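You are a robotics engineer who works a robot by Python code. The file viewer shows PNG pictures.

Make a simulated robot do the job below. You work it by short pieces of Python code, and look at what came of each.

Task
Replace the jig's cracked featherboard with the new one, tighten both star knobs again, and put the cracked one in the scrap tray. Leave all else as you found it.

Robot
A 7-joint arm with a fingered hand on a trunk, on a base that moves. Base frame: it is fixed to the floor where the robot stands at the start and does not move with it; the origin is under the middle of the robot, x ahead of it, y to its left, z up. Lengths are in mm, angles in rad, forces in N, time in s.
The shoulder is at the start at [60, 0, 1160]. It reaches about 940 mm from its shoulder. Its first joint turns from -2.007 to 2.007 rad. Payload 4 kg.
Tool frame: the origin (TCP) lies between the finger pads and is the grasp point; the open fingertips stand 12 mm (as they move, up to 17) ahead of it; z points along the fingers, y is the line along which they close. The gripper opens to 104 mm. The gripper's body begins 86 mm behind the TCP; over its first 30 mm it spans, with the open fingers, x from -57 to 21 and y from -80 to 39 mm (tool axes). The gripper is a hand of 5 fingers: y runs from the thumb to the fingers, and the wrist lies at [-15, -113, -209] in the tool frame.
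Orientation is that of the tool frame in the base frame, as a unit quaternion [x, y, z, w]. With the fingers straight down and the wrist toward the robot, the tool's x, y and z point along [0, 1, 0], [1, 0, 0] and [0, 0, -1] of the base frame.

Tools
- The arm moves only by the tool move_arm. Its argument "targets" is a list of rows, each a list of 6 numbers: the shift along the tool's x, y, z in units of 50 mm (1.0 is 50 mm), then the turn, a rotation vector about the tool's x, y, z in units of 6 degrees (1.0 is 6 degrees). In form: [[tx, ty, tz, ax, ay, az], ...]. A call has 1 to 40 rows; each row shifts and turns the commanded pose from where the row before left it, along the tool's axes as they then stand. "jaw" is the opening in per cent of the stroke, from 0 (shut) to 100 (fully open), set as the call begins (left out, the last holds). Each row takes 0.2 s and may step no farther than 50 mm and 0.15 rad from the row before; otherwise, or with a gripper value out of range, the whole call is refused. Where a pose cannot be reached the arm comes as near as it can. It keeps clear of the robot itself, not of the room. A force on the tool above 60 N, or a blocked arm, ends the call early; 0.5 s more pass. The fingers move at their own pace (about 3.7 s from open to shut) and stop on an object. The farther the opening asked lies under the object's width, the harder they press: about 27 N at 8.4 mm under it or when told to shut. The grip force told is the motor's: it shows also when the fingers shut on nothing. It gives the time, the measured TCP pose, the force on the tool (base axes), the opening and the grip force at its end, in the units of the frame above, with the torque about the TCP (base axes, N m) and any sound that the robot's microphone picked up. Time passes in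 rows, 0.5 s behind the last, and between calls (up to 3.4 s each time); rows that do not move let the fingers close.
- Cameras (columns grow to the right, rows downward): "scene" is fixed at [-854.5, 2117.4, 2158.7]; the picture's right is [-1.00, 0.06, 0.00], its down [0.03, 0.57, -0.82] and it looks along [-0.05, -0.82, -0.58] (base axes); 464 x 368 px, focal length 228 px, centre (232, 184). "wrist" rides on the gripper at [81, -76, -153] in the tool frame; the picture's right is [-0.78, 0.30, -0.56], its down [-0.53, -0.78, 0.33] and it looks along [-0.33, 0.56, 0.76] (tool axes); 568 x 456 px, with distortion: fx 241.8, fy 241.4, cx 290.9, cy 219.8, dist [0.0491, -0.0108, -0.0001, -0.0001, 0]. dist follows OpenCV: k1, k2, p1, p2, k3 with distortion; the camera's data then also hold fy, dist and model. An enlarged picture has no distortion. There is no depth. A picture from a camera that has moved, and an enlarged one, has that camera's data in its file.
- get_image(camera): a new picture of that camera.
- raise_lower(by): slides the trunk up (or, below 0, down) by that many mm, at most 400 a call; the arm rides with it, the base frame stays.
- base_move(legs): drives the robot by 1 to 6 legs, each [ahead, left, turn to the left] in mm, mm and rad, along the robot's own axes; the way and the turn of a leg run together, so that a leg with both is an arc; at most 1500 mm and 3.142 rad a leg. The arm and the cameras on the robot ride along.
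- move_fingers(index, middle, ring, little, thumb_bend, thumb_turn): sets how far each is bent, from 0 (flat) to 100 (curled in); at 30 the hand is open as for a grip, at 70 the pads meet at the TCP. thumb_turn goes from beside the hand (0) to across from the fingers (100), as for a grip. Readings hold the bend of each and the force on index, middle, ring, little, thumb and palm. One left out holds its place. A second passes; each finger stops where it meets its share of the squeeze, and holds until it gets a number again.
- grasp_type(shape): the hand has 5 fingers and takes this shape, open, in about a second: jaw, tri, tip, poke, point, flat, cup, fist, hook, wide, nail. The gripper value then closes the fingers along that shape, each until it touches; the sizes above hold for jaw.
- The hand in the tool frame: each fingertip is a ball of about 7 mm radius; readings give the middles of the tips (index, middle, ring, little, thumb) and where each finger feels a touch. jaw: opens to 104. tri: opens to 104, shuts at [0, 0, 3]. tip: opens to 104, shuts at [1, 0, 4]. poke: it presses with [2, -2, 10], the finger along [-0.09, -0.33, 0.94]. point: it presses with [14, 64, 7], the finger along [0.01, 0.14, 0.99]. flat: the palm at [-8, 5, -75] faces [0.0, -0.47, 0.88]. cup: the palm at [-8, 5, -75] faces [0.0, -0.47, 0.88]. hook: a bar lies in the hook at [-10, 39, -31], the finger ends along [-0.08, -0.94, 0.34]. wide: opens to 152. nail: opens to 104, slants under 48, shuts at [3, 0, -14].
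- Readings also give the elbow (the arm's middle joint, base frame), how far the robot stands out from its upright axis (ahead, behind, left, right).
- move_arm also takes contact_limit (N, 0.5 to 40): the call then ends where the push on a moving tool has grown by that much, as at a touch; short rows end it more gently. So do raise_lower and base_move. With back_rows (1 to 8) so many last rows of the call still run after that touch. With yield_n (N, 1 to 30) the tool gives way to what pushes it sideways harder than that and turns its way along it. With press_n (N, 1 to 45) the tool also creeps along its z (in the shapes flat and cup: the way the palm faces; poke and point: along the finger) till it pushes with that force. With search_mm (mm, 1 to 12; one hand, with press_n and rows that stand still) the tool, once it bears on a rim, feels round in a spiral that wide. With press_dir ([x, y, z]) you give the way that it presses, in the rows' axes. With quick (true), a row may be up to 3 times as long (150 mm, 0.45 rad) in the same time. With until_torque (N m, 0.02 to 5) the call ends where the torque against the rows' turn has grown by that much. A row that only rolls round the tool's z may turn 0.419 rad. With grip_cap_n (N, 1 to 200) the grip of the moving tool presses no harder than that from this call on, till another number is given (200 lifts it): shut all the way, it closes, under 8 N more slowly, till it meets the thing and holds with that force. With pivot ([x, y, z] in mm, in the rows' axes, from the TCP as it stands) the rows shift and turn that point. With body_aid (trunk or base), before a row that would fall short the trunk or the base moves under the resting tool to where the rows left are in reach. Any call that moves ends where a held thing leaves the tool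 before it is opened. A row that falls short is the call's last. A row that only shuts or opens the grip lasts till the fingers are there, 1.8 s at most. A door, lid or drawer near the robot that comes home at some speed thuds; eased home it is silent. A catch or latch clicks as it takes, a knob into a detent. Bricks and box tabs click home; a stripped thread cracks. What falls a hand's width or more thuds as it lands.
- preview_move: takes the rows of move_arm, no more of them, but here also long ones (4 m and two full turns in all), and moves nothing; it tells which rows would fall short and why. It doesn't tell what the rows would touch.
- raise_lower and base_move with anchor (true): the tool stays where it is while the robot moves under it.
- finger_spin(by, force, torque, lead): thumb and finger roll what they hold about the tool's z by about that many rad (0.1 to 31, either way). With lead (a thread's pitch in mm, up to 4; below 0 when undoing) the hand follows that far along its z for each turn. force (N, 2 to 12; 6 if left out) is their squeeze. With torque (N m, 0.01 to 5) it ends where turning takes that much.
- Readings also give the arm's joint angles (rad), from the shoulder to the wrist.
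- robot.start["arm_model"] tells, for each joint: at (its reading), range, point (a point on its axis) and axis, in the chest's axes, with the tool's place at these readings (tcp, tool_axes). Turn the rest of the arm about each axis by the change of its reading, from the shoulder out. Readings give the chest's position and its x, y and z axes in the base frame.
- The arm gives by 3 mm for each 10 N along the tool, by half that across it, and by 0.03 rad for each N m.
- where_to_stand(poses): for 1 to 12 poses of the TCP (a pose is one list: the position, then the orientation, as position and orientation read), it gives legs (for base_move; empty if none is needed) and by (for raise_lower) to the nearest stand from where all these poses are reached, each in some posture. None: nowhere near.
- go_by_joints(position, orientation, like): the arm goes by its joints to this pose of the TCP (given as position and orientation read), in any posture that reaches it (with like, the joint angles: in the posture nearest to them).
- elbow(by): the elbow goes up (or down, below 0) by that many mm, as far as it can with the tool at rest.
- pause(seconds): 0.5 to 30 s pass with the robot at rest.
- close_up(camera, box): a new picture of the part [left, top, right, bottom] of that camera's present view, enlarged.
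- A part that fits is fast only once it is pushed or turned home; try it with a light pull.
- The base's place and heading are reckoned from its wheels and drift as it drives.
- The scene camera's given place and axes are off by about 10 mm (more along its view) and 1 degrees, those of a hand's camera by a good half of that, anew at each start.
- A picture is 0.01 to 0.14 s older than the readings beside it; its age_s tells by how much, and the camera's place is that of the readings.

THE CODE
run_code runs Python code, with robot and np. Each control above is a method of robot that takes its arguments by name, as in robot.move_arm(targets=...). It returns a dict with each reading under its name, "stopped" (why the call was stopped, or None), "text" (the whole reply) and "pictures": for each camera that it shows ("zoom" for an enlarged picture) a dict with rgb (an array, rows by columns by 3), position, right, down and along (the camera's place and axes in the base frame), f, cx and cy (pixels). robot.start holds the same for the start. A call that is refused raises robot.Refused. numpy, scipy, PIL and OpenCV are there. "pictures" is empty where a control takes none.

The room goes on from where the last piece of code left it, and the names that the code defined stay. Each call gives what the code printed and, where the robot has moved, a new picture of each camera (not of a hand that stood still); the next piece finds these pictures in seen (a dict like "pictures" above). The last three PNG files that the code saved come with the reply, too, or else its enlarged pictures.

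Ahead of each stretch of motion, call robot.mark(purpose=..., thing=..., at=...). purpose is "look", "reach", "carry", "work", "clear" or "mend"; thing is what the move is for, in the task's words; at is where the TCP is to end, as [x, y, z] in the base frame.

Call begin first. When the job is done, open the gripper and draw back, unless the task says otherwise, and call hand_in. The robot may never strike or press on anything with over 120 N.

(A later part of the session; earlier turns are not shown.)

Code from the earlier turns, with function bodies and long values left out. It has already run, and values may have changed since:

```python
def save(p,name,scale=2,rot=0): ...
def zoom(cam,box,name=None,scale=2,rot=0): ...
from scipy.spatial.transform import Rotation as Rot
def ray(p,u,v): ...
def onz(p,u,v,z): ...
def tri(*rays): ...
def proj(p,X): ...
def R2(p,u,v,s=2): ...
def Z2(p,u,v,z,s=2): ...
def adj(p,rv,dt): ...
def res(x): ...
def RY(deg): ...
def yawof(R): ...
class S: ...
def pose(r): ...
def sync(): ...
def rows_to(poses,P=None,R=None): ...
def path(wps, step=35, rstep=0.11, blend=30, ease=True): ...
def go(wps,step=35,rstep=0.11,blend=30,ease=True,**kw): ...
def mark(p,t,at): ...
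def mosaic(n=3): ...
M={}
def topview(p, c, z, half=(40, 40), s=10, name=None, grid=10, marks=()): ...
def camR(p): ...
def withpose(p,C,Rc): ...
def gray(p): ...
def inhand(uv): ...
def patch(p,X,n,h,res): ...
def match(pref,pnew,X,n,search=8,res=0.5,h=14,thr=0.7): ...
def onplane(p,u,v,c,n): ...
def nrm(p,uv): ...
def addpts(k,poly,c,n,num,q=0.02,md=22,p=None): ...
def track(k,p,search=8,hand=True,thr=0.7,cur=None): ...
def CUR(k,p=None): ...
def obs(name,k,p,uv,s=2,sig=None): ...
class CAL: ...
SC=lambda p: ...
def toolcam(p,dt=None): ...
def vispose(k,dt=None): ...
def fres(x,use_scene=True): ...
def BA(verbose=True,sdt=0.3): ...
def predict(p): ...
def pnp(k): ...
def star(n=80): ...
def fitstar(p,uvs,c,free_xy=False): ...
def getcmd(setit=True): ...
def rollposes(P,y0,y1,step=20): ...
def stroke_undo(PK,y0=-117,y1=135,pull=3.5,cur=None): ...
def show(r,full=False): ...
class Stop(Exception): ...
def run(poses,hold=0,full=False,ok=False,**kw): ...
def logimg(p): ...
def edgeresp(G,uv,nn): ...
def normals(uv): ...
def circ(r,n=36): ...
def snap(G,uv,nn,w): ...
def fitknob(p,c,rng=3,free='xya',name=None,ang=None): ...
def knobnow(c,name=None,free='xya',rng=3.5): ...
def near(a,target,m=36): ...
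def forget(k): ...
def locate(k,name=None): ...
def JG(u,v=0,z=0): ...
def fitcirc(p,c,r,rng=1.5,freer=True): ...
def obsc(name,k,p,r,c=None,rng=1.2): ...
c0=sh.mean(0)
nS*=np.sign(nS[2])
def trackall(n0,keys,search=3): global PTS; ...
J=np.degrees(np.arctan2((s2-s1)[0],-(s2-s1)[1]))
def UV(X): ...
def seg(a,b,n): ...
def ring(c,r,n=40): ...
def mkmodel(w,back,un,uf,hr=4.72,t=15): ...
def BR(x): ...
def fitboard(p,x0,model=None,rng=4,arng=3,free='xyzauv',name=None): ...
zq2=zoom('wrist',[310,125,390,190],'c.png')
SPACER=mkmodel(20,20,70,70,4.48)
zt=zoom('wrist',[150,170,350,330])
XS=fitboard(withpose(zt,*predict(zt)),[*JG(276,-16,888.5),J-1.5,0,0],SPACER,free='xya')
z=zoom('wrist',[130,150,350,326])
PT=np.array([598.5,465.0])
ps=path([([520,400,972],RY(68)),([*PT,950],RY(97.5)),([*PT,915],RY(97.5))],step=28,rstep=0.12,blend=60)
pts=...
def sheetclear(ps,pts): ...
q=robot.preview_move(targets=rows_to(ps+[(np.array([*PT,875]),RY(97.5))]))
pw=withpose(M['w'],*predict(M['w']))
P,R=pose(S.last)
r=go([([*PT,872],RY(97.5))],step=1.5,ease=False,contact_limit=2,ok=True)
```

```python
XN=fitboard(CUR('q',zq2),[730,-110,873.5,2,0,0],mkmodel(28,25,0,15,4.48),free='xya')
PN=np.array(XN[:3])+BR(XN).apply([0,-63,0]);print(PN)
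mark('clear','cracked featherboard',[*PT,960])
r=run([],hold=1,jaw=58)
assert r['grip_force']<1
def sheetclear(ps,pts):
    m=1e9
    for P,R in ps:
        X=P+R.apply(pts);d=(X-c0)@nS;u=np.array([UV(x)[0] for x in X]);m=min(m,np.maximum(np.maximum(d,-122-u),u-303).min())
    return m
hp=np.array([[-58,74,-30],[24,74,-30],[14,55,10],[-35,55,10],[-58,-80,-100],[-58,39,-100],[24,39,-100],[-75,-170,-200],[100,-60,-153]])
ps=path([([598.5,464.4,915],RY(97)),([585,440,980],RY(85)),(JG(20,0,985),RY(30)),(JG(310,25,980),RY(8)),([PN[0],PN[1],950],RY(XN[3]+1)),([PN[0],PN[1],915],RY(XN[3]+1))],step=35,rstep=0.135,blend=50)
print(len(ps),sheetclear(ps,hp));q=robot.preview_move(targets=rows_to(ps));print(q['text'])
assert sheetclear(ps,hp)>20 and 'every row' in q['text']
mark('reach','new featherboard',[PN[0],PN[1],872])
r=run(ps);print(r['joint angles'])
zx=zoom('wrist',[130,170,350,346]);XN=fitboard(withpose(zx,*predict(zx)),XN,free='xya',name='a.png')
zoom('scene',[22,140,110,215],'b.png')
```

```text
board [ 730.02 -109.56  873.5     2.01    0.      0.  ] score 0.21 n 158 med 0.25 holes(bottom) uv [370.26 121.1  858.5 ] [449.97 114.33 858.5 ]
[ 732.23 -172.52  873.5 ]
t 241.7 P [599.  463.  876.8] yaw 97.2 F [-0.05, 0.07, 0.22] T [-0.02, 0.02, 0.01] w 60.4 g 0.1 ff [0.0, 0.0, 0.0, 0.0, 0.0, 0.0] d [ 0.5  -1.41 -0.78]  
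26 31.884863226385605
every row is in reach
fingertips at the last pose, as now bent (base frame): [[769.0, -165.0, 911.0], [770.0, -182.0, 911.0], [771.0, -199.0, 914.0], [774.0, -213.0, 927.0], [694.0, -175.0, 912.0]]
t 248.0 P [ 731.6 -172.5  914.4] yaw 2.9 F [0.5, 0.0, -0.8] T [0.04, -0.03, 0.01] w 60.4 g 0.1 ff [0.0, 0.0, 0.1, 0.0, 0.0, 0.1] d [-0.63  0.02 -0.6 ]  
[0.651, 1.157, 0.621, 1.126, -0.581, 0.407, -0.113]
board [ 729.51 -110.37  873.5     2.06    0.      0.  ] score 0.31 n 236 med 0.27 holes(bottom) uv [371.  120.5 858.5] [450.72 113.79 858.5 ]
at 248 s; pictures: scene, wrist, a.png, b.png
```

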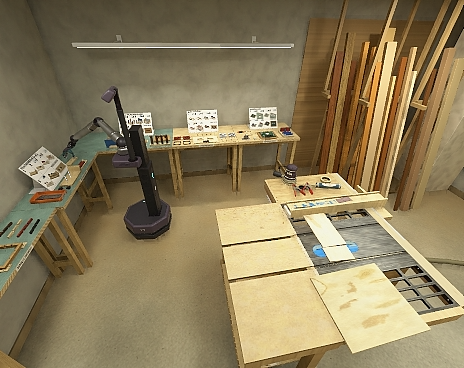

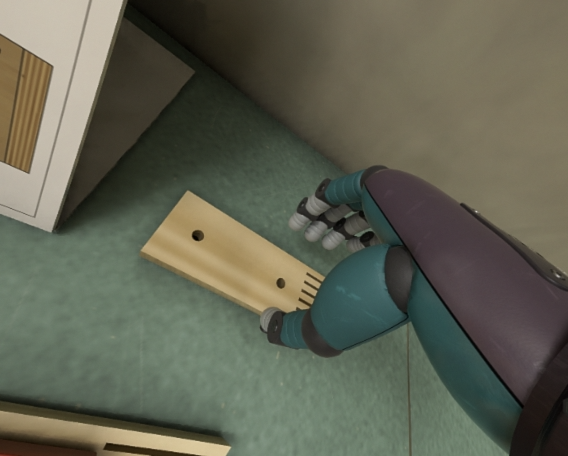

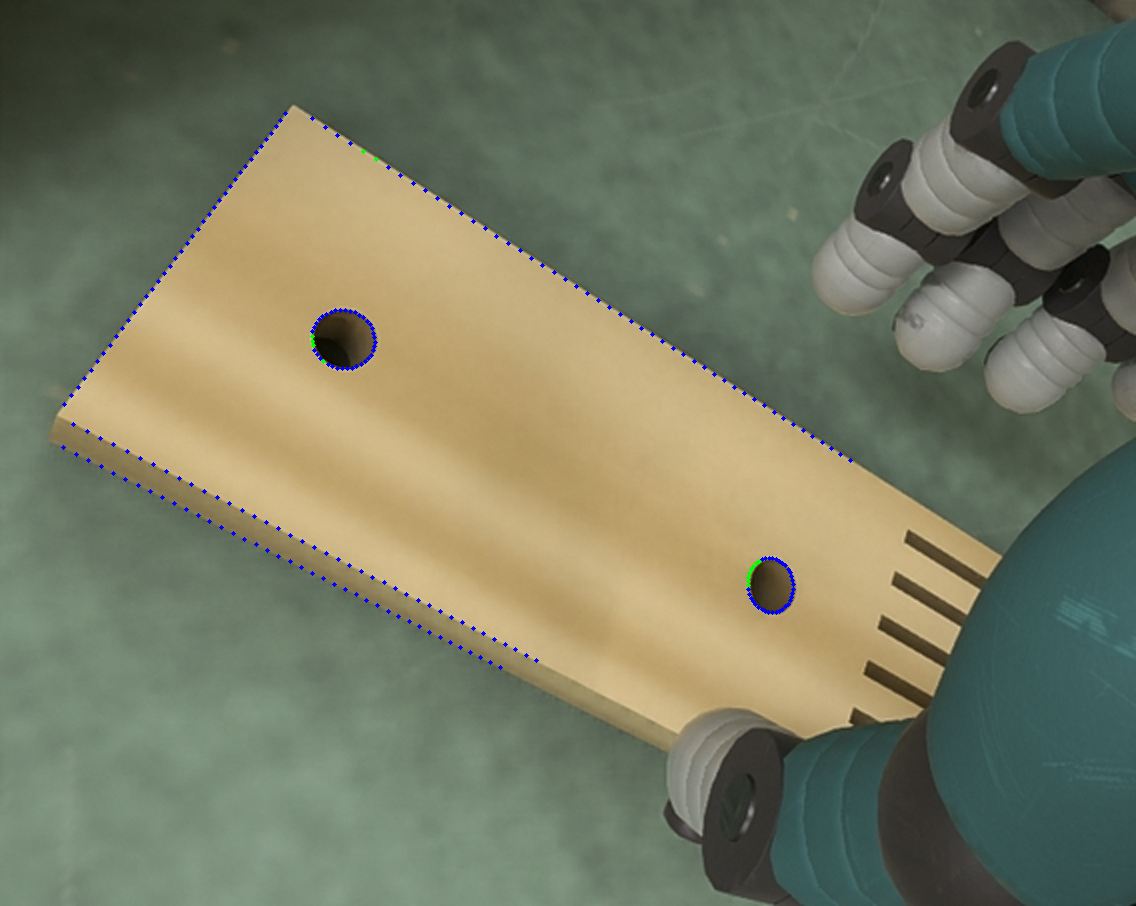

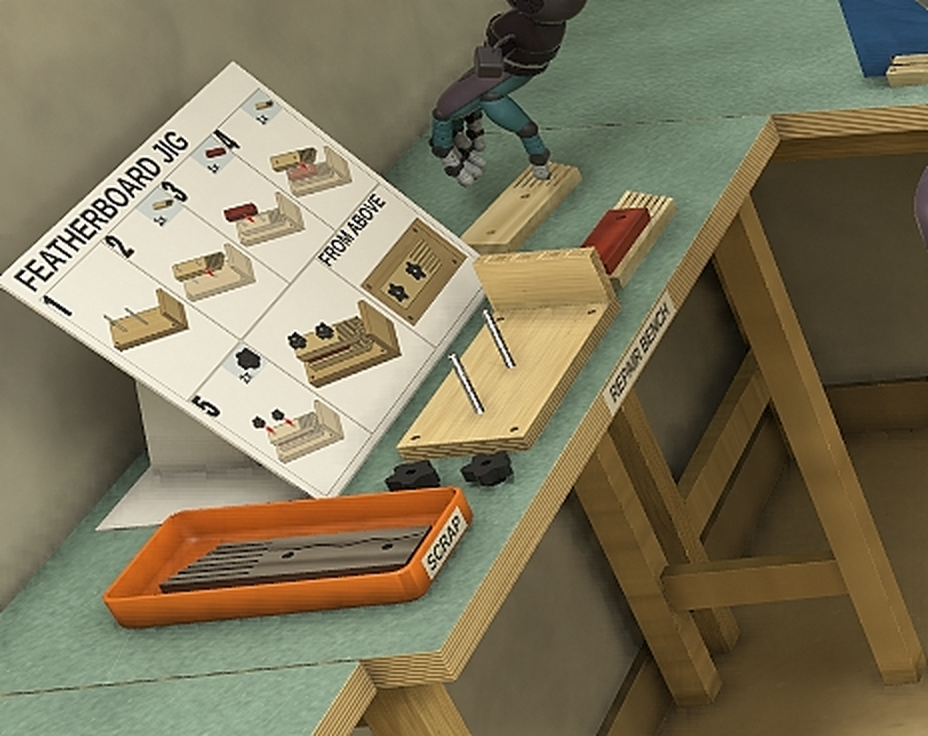

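```python
r=go([([732.6,-172.3,872.6],RY(3.1))],step=15,jaw=70)
z=zoom('wrist',[130,150,350,326]);x=fitboard(withpose(z,*predict(z)),XN);print('board top above TCP',x[2]-(predict(z)[0][2]-(153-CAL.dt[2])))
r=run([],hold=3,jaw=0,grip_cap_n=16);print(r['touch'],r['fingertips'])
assert r['grip_force']>10 and 45<r['width']<56
mark('carry','new featherboard',JG(62,0,890.5))
pts=np.vstack([hp,[[88,28,15],[88,-28,15],[-111,28,15]]])
ps=path([([728,-173,935],RY(3.5)),(JG(415,20,975),RY(6)),(JG(62,0,975),RY(J+1.4)),(JG(62,0,963)+[0.5,0.7,0],RY(J+1.4))],step=30,blend=35)
print(len(ps),sheetclear(ps,pts));assert sheetclear(ps,pts)>20
r=run(ps);print(r['joint angles'])
locate('x');zx=zoom('wrist',[130,150,350,326]);xb=fitboard(CUR('x',zx),[*JG(0,0,964),J,0,0],name='a.png');zoom('scene',[53,158,83,184],'b.png')
```

```text
t 249.5 P [ 732.7 -172.7  873.1] yaw 2.9 F [-0.4, -0.2, -0.5] T [0.01, 0.01, 0.0] w 71.5 g 0.0 ff [0.0, 0.0, 0.0, 0.0, 0.1, 0.1] d [ 0.1 -0.4  0.5]  
board [ 730.63 -109.57  872.63    2.01    0.09   -0.2 ] score 0.31 n 250 med 0.24 holes(bottom) uv [370.32 121.76 857.63] [450.03 114.98 857.51]
board top above TCP 0.3596944971098992
t 251.2 P [ 732.6 -172.7  872.7] yaw 2.8 F [0.05, -0.13, -0.13] T [0.02, -0.02, 0.01] w 48.2 g 15.9 ff [8.6, 4.7, 2.3, 0.0, 15.1, 0.0] d [ 0.  -0.4  0.1]  
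[[6.4, 27.4, 3.9], [-11.3, 26.6, 4.5], [-28.3, 26.1, 0.2], None, [1.3, -29.7, 3.4]] [[6.1, 32.0, 4.0], [-11.0, 31.2, 3.6], [-28.2, 31.4, 0.5], [-43.2, 27.8, -12.1], [1.7, -34.5, 2.2]]
20 37.57016206056687
t 256.2 P [571.9 184.7 962. ] yaw 8.4 F [-0.8, 0.0, -1.0] T [0.03, 0.01, 0.01] w 47.8 g 16.0 ff [8.1, 4.8, 2.6, 0.0, 15.5, 0.0] d [-1.52  2.01 -1.  ]  
[-0.543, 0.641, -0.229, 1.826, -0.318, 0.061, 0.571]
vis x (101, 97, 0.12) P [571.93 184.07 961.6 ] yaw 8.22 zax [-0.03 -0.11] | vis-cmd [-1.49  1.38 -1.4 ] [-0.11  0.03 -0.05] | vis-read [ 0.03 -0.63 -0.4 ]
board [563.22 247.61 962.33   6.69  -0.54  -0.11] score 0.25 n 241 med 0.23 holes(bottom) uv [ -4.16  -1.76 947.33] [ 75.84  -2.02 948.1 ]
at 256 s; pictures: scene, wrist, a.png, b.png
```

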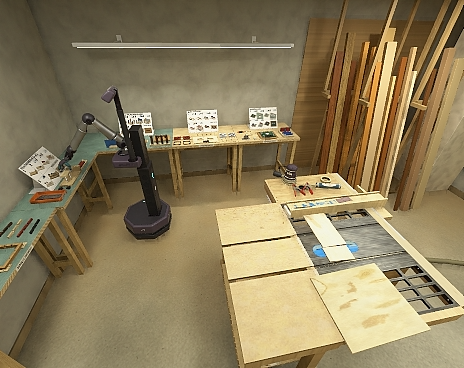

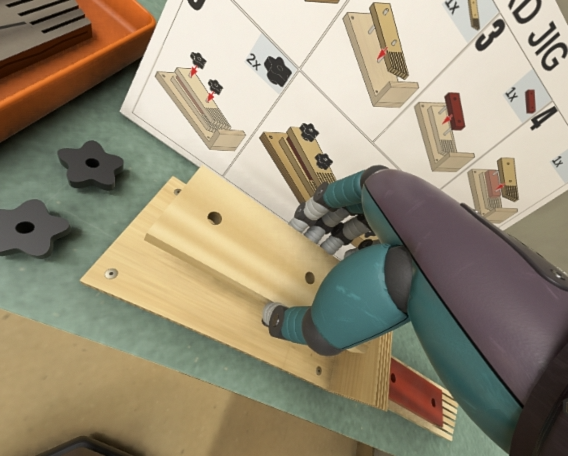

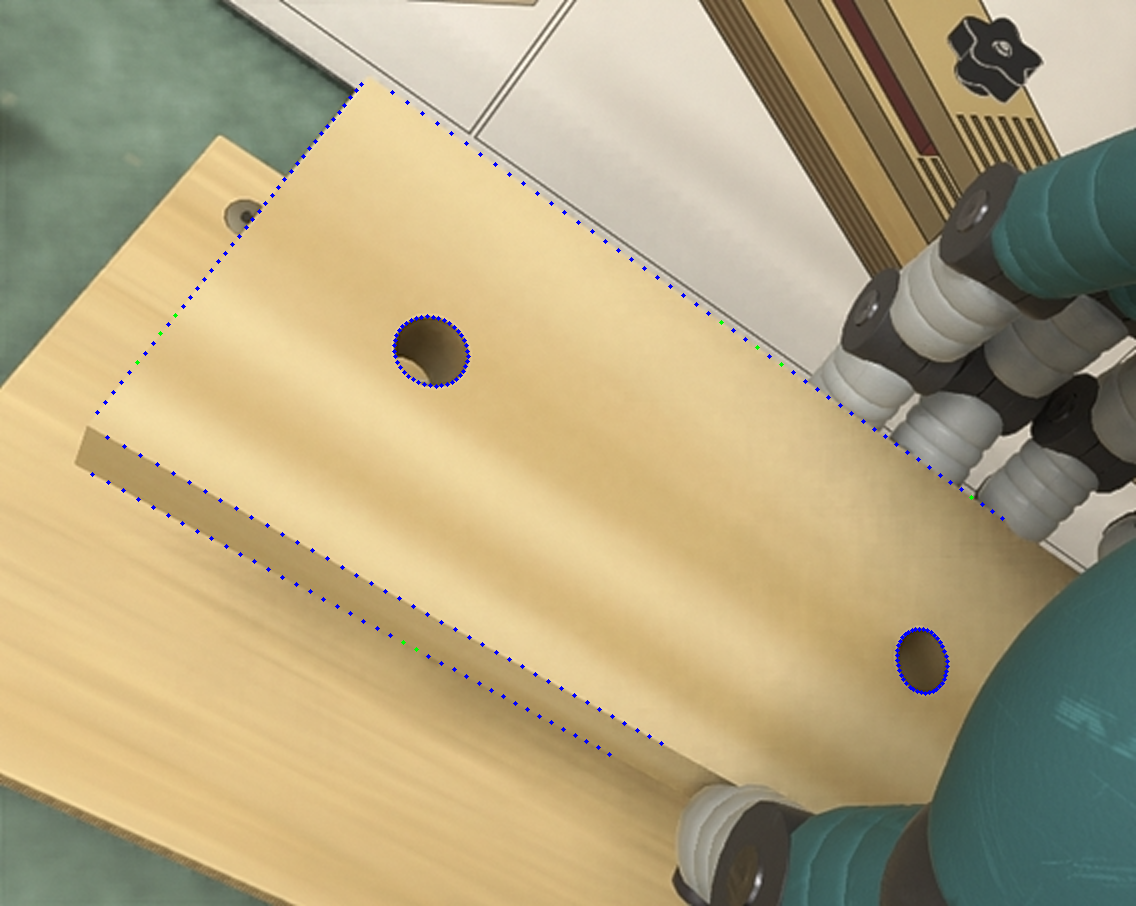

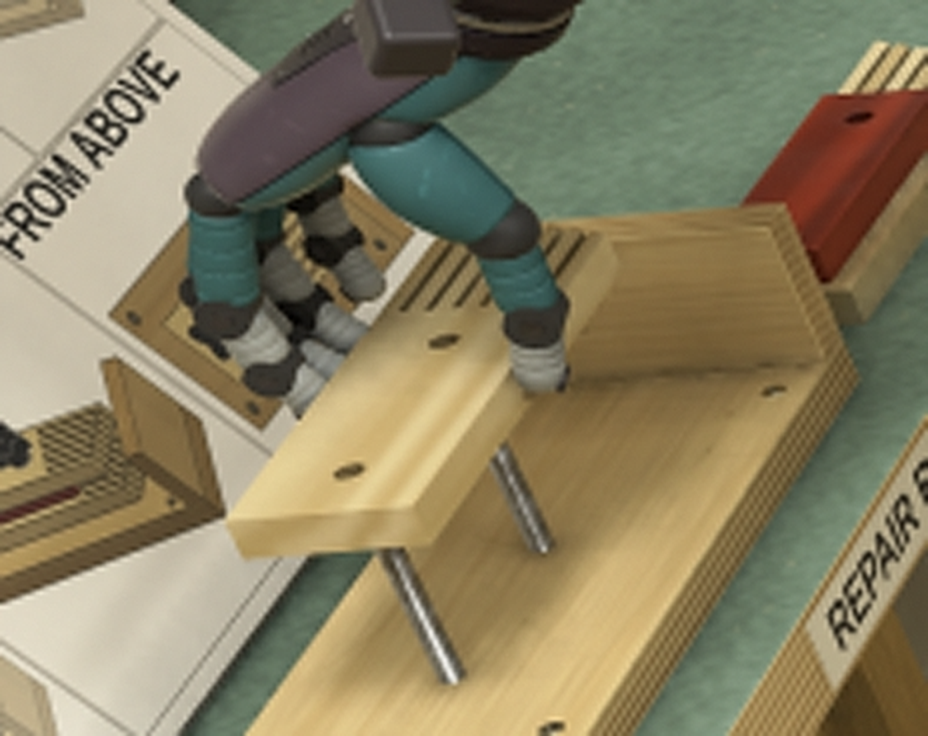

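```python
def aligned(xb,ztop,tilt=1.0):
    Rb=BR([0,0,0,xb[3],xb[4]*tilt,xb[5]*tilt]);dR=Rot.from_euler('z',J,degrees=True)*Rb.inv()
    c=BR(xb).apply([0,-40,-15])+xb[:3];ct=JG(40,0,ztop-15);Pv=S.V[0]
    return S.P+(ct+dR.apply(Pv-c)-Pv),dR*S.R
r=go([aligned(xb,960.3,0.7)],step=3)
locate('x');zx=zoom('wrist',[130,150,350,326]);xb=fitboard(CUR('x',zx),[*JG(0,0,960.5),J,0,0],name='a.png')
```

```text
t 257.3 P [574.1 179.8 960.6] yaw 8.4 F [0.7, 0.4, -0.8] T [-0.01, 0.03, 0.0] w 47.8 g 16.3 ff [8.1, 4.8, 2.7, 0.0, 15.5, 0.1] d [-1.79  1.09  0.18]  
vis x (94, 91, 0.1) P [574.18 178.49 959.67] yaw 8.22 zax [-0.06  0.2 ] | vis-cmd [-1.7  -0.22 -0.76] [-0.18 -0.02 -0.23] | vis-read [ 0.08 -1.31 -0.93]
board [565.49 242.02 960.73   6.68  -0.21  -0.13] score 0.27 n 207 med 0.23 holes(bottom) uv [  1.58  -0.17 945.73] [ 81.58  -0.43 946.05]
at 257 s; pictures: scene, wrist, a.png
```

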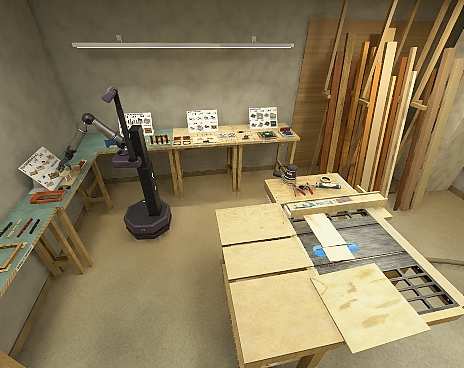

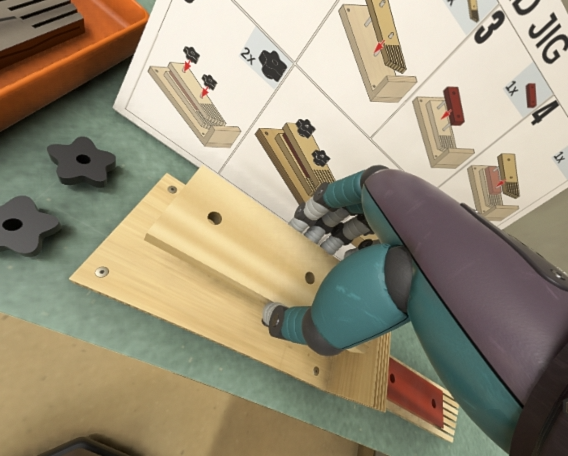

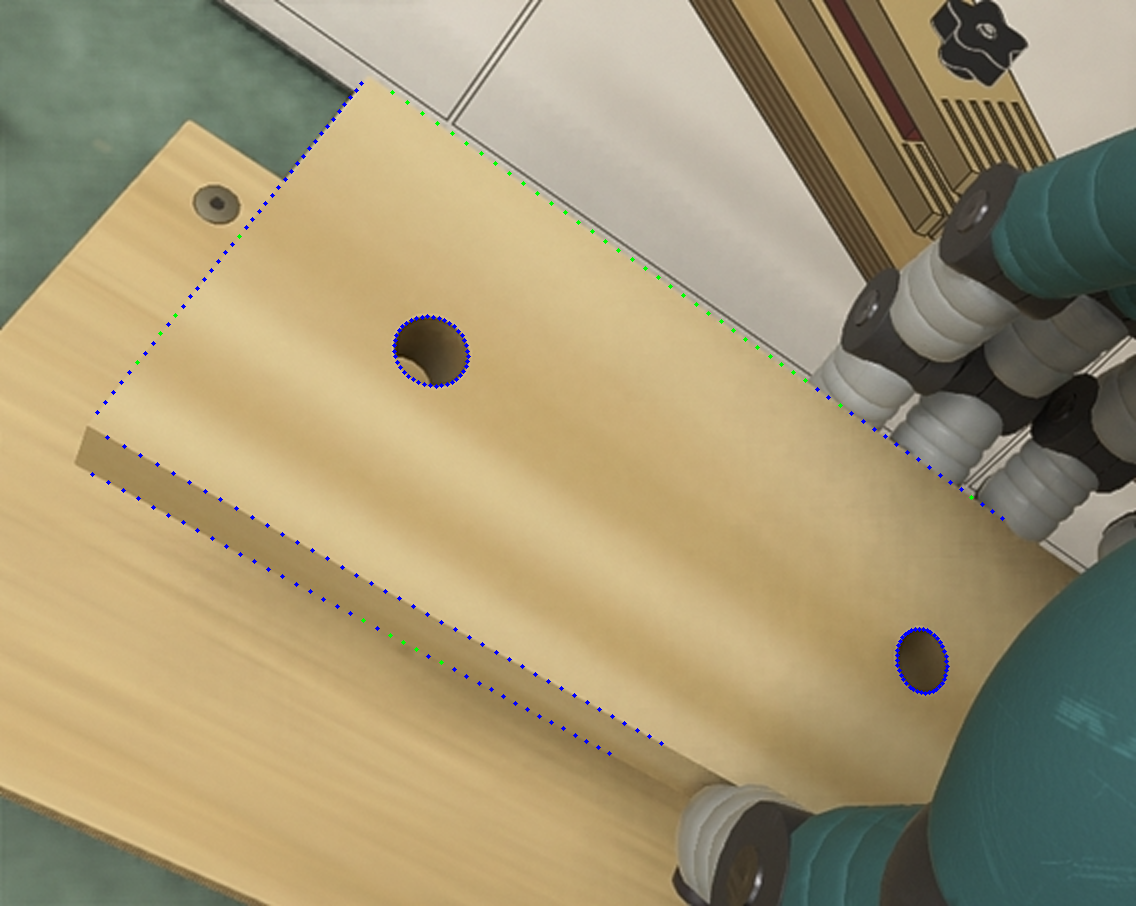

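```python
P,R=aligned(xb,959.7,0.0);P=S.P+(P-S.P)*[0.8,0.7,1]
r=run([((S.P+P)/2,R),(P,R)])
locate('x');zx=zoom('wrist',[130,150,350,326]);xb=fitboard(CUR('x',zx),[*JG(0,0,959.7),J,0,0],name='a.png')
```

```text
t 258.1 P [573.7 179.6 958.5] yaw 8.9 F [-0.3, 0.1, -1.0] T [0.01, 0.01, 0.04] w 47.8 g 15.9 ff [8.1, 4.9, 2.7, 0.0, 15.6, 0.1] d [-2.33 -0.24 -0.73]  
vis x (93, 90, 0.12) P [575.02 178.4  958.58] yaw 8.72 zax [-0.15  0.25] | vis-cmd [-1.02 -1.44 -0.65] [-0.13  0.07  0.08] | vis-read [ 1.32 -1.2   0.08]
board [565.77 241.85 959.71   7.19  -0.17  -0.01] score 0.27 n 233 med 0.24 holes(bottom) uv [  1.76   0.06 944.71] [ 81.76   0.5  944.95]
at 258 s; pictures: scene, wrist, a.png
```

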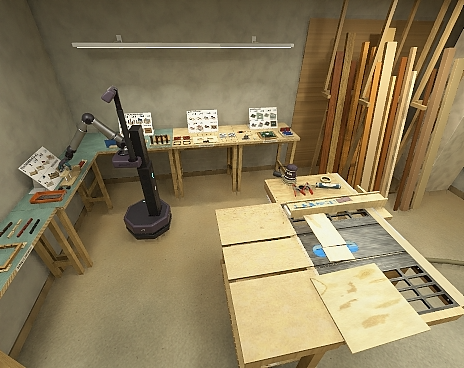

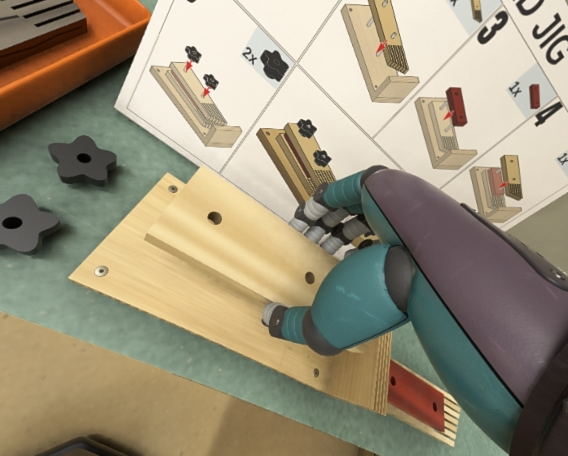

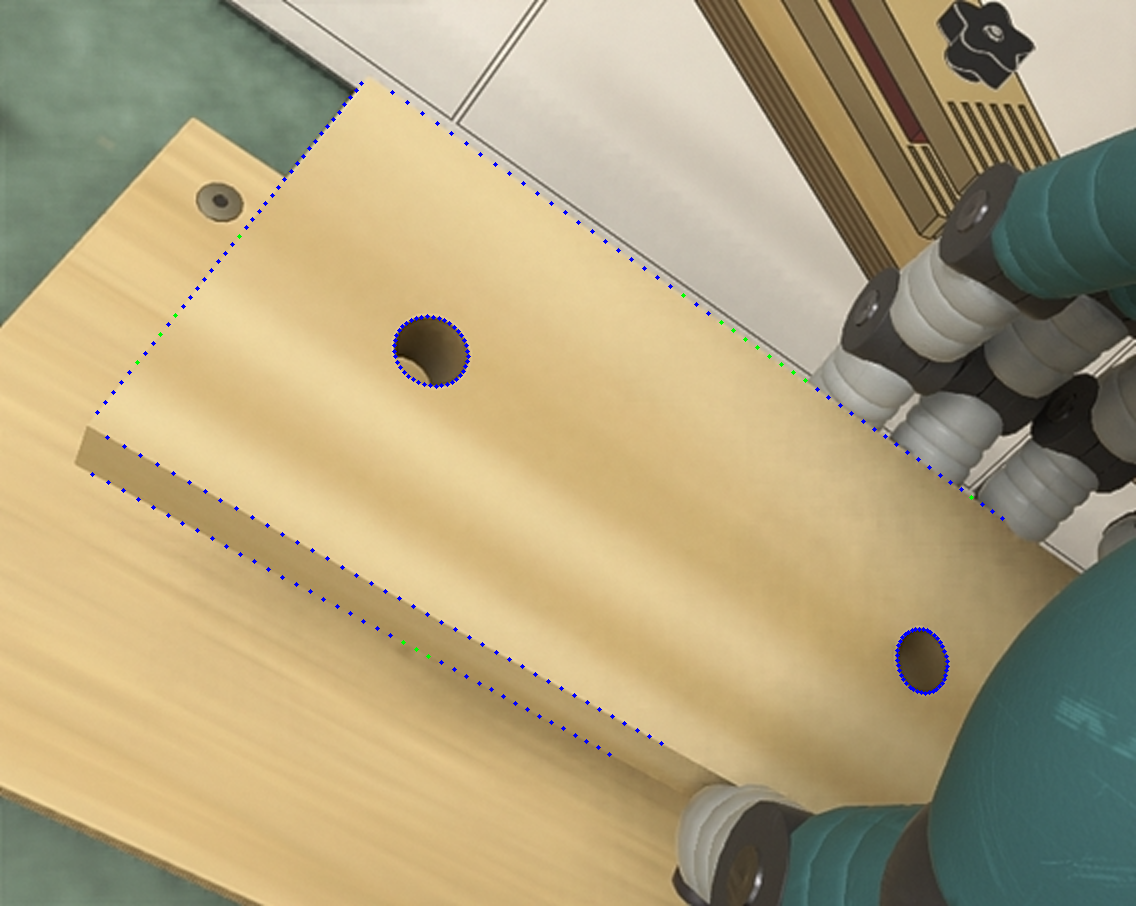

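```python
P=S.P+[-0.55,1.55,-0.3];R=Rot.from_euler('z',-0.2,degrees=True)*S.R
r=run([(P,R)])
locate('x');zx=zoom('wrist',[130,150,350,326]);xb=fitboard(CUR('x',zx),[*JG(0,0,959.5),J,0,0],name='a.png')
def holeerr(xb): return max(np.linalg.norm(UV(BR(xb).apply([0,-u,-15])+xb[:3])[:2]-[u,0]) for u in(0,80))
if holeerr(xb)<0.9:
    r=go([(S.P+[0,0,-7],S.R)],step=1.2,ease=False,contact_limit=4,ok=True)
    if r['stopped']: getcmd()
    locate('x');zx=zoom('wrist',[130,150,350,326]);xb=fitboard(CUR('x',zx),[*JG(0,0,S.V[0][2]+1),J,0,0],name='a.png')
```

```text
t 258.9 P [575.6 179.9 958.1] yaw 8.9 F [0.1, -0.1, -0.7] T [0.0, 0.02, -0.01] w 47.8 g 16.4 ff [8.1, 4.8, 2.6, 0.0, 15.5, 0.0] d [ 0.12 -1.49 -0.83]  
vis x (95, 93, 0.12) P [574.78 179.81 957.85] yaw 8.72 zax [-0.16  0.25] | vis-cmd [-0.7  -1.58 -1.08] [-0.13  0.08  0.28] | vis-read [-0.82 -0.09 -0.25]
board [565.54 243.26 958.96   7.17  -0.2   -0.  ] score 0.27 n 238 med 0.23 holes(bottom) uv [  0.34  -0.   943.96] [ 80.34   0.42 944.23]
t 260.5 P [574.3 181.8 951.8] yaw 8.9 F [0.1, 0.8, -2.2] T [0.0, 0.0, 0.0] w 47.8 g 16.0 ff [8.0, 4.9, 2.7, 0.1, 15.5, 0.0] d [-1.18  0.41 -0.13]  
vis x (91, 88, 0.1) P [574.72 180.35 951.99] yaw 8.73 zax [-0.14  0.25] | vis-cmd [-0.77 -1.04  0.06] [-0.13  0.06  0.29] | vis-read [ 0.42 -1.45  0.19]
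board [565.48 243.8  953.06   7.18  -0.21  -0.01] score 0.27 n 242 med 0.24 holes(bottom) uv [ -0.19   0.01 938.06] [ 79.8    0.44 938.36]
at 261 s; pictures: scene, wrist, a.png
```

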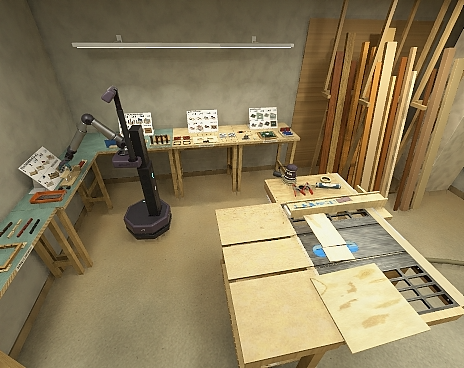

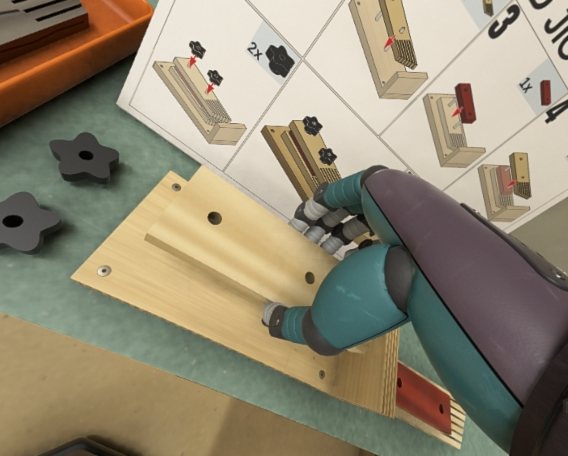

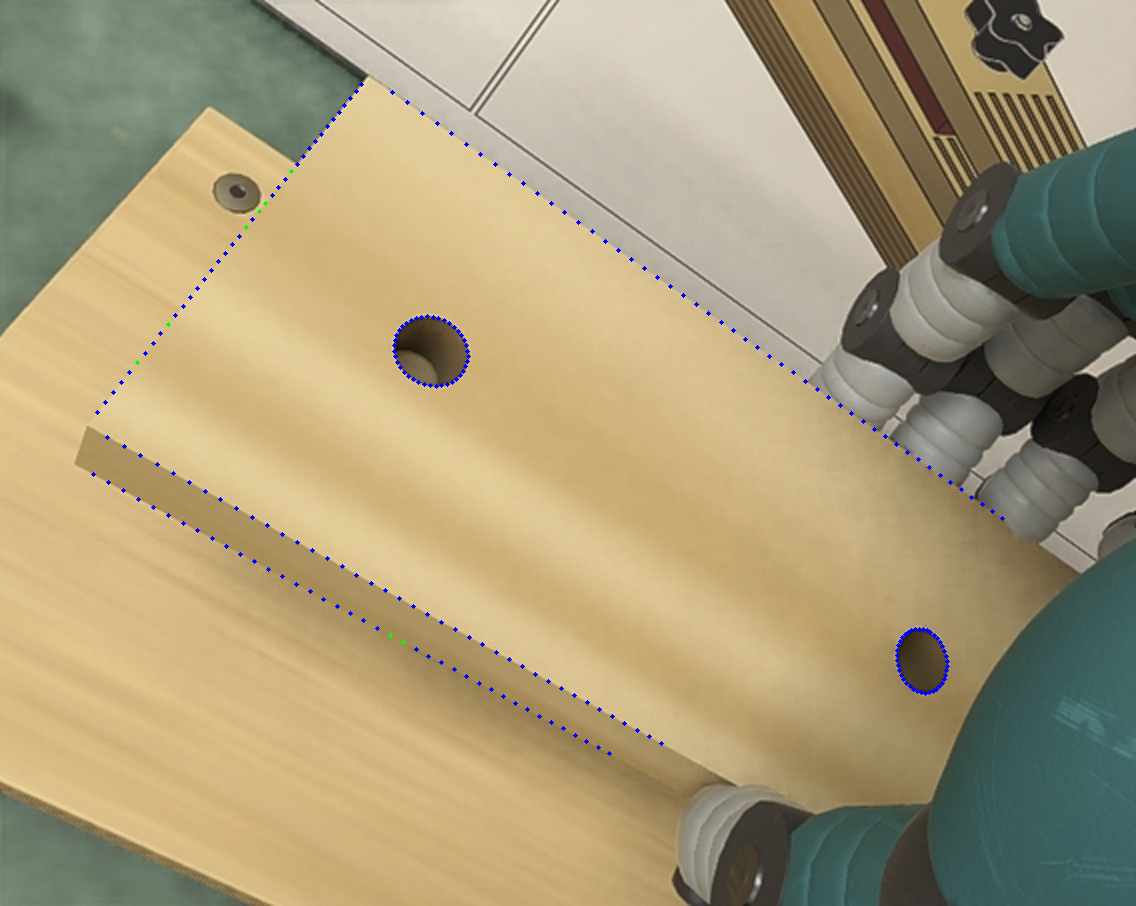

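```python
r=go([(S.P+[-0.2,-0.2,-62.3],Rot.from_euler('z',-0.1,degrees=True)*S.R)],step=6,contact_limit=7,ok=True,hold=2)
if r['stopped']: getcmd()
locate('x');zx=zoom('wrist',[130,150,350,326]);xb=fitboard(CUR('x',zx),[*JG(0,0,S.V[0][2]+1),J,0,0],name='a.png');zoom('scene',[53,158,83,184],'b.png')
```

```text
t 263.8 P [575.  179.8 890.6] yaw 8.3 F [0.18, -0.07, 0.6] T [0.0, -0.04, 0.03] w 47.6 g 15.9 ff [8.5, 5.1, 2.7, 0.1, 15.7, 0.1] d [-0.28 -1.39  0.97]  
vis x (56, 54, 0.2) P [575.21 179.49 889.98] yaw 8.27 zax [-0.09  0.27] | vis-cmd [-0.08 -1.7   0.35] [-0.11  0.01 -0.07] | vis-read [ 0.21 -0.31 -0.62]
board [566.34 242.96 891.46   6.79   0.06  -0.24] score 0.28 n 221 med 0.22 holes(bottom) uv [  0.67   0.83 876.46] [ 80.67   0.72 876.42]
at 264 s; pictures: scene, wrist, a.png, b.png
```

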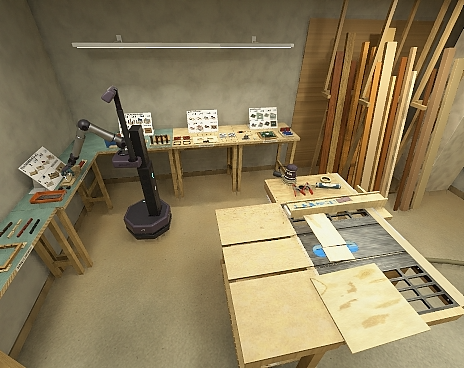

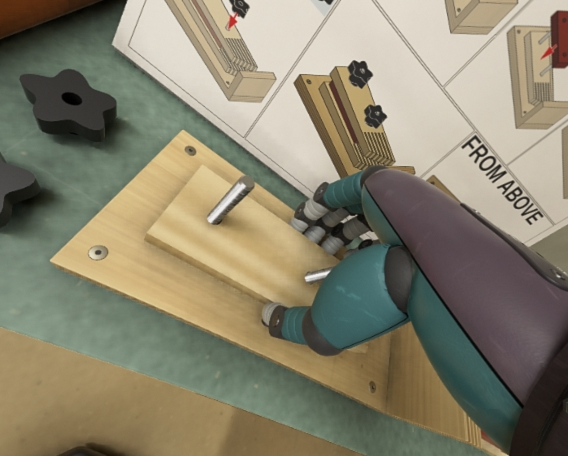

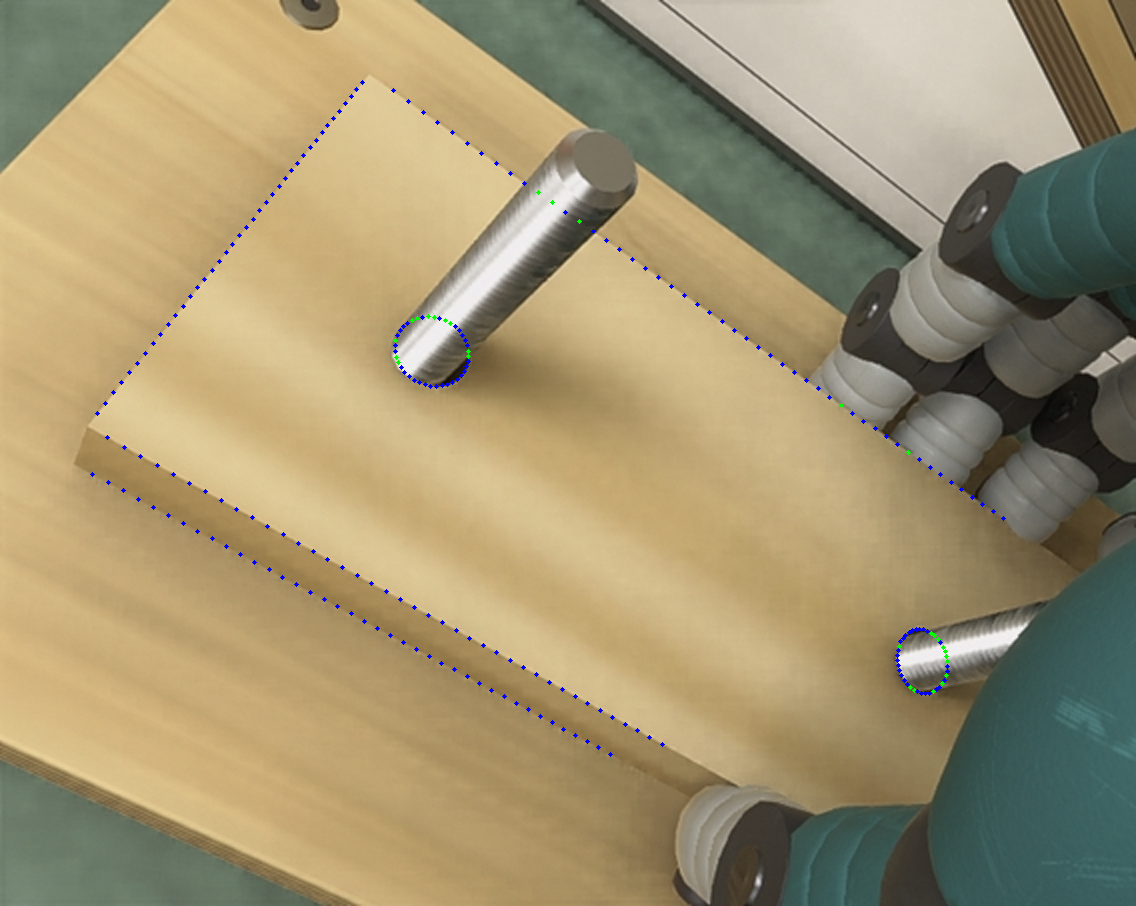

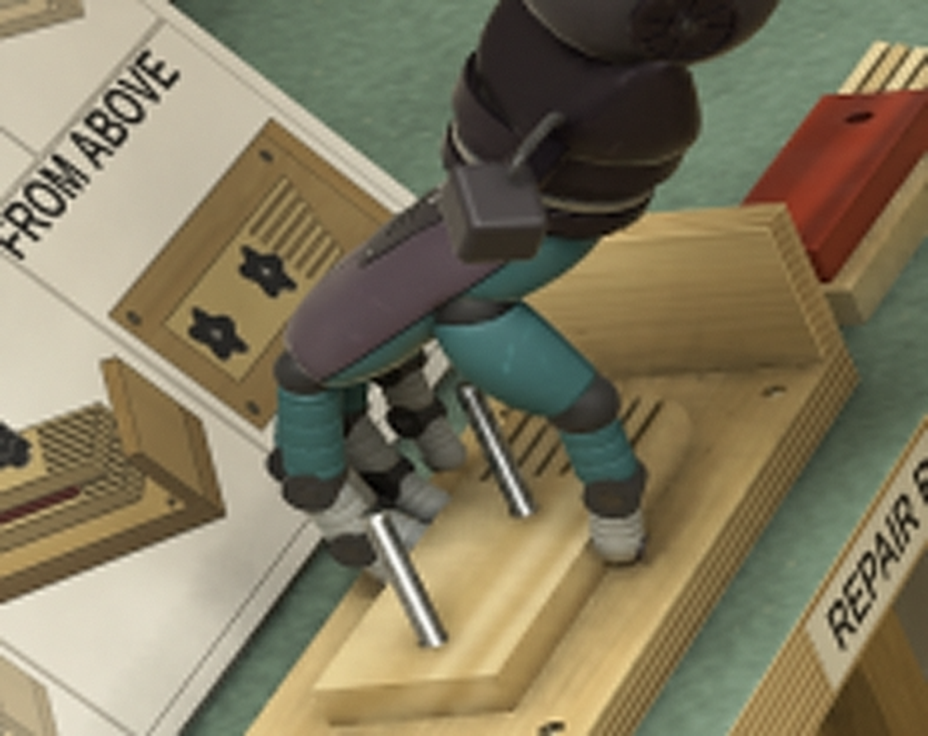

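```python
mark('clear','new featherboard',JG(65,0,968))
r=run([],hold=1,jaw=66);assert r['grip_force']<1
PS=np.array(XS[:3])+BR(XS).apply([0.7,-60,0])+[0,0.4,0]
mark('reach','red spacer',[PS[0],PS[1],887.6])
r=go([([S.P[0],S.P[1],972],S.R),([PS[0],PS[1],965],RY(7)),([PS[0],PS[1],887.8],RY(7))],step=32,blend=25,jaw=58)
z=zoom('wrist',[130,150,350,326]);x=fitboard(withpose(z,*predict(z)),XS,SPACER,name='b.png')
assert abs(r['ft_force'][2])<2 and np.linalg.norm(x[:2]-XS[:2])<3
r=run([],hold=3,jaw=0,grip_cap_n=15);print(r['touch'],r['fingertips'])
assert r['grip_force']>10 and 30<r['width']<41
mark('carry','red spacer',JG(60,0,906))
r=go([([PS[0],PS[1],972],RY(7.2)),(JG(60,0,974)+[1.5,0.9,0],RY(J+1.8)),(JG(60,0,962)+[1.5,0.9,0],RY(J+1.8))],step=30,blend=25)
SPACER=mkmodel(20,20,55,88,4.48)
locate('x');zx=zoom('wrist',[130,150,350,326]);xb=fitboard(CUR('x',zx),[*JG(0,0,962),J,0,0],SPACER,name='a.png')
```

```text
t 265.3 P [575.2 179.8 890.2] yaw 8.3 F [-0.03, 0.0, 1.19] T [-0.01, -0.06, 0.0] w 70.9 g 0.1 ff [0.0, 1.0, 0.1, 0.0, 0.1, 0.0] d [-0.08 -1.39  0.57]  
t 271.4 P [588.5 -93.1 887. ] yaw 7.3 F [-0.1, -0.1, 0.2] T [-0.02, 0.0, -0.05] w 61.5 g 0.1 ff [0.0, 0.0, 0.0, 0.0, 0.0, 0.0] d [ 0.26 -2.4  -0.8 ]  
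board [582.8  -31.92 886.1    4.91  -0.71  -0.29] score 0.31 n 237 med 0.23 holes(bottom) uv [275.76 -15.72 871.11] [355.7  -18.46 872.13]
t 274.3 P [588.6 -92.2 889.3] yaw 7.3 F [0.18, 0.07, 0.24] T [0.01, -0.05, 0.0] w 30.4 g 14.9 ff [8.8, 4.7, 1.4, 0.1, 15.1, 0.1] d [ 0.36 -1.5   1.5 ]  
[[5.9, 18.2, 4.4], [-11.0, 16.3, 3.6], [-27.7, 14.6, 0.0], None, [-0.1, -23.2, 3.4]] [[6.5, 21.9, 4.2], [-11.7, 21.0, 3.6], [-27.3, 19.4, 0.0], [-41.4, 17.9, -12.4], [0.5, -28.4, 3.0]]
t 278.2 P [573.6 185.  962.3] yaw 8.9 F [-0.3, -0.2, 0.0] T [0.01, -0.03, 0.02] w 30.7 g 15.1 ff [8.0, 5.2, 2.2, 0.0, 15.4, 0.0] d [-0.58  0.12  0.3 ]  
vis x (94, 90, 0.11) P [573.72 185.28 961.07] yaw 8.80 zax [-0.14 -0.22] | vis-cmd [-0.46  0.4  -0.93] [-0.22  0.14  0.13] | vis-read [ 0.12  0.28 -1.23]
board [566.9  245.84 958.55   4.23  -2.56  -0.3 ] score 0.31 n 241 med 0.26 holes(bottom) uv [ -1.44   1.66 943.57] [ 78.4   -2.03 947.17]
at 278 s; pictures: scene, wrist, b.png, a.png
```

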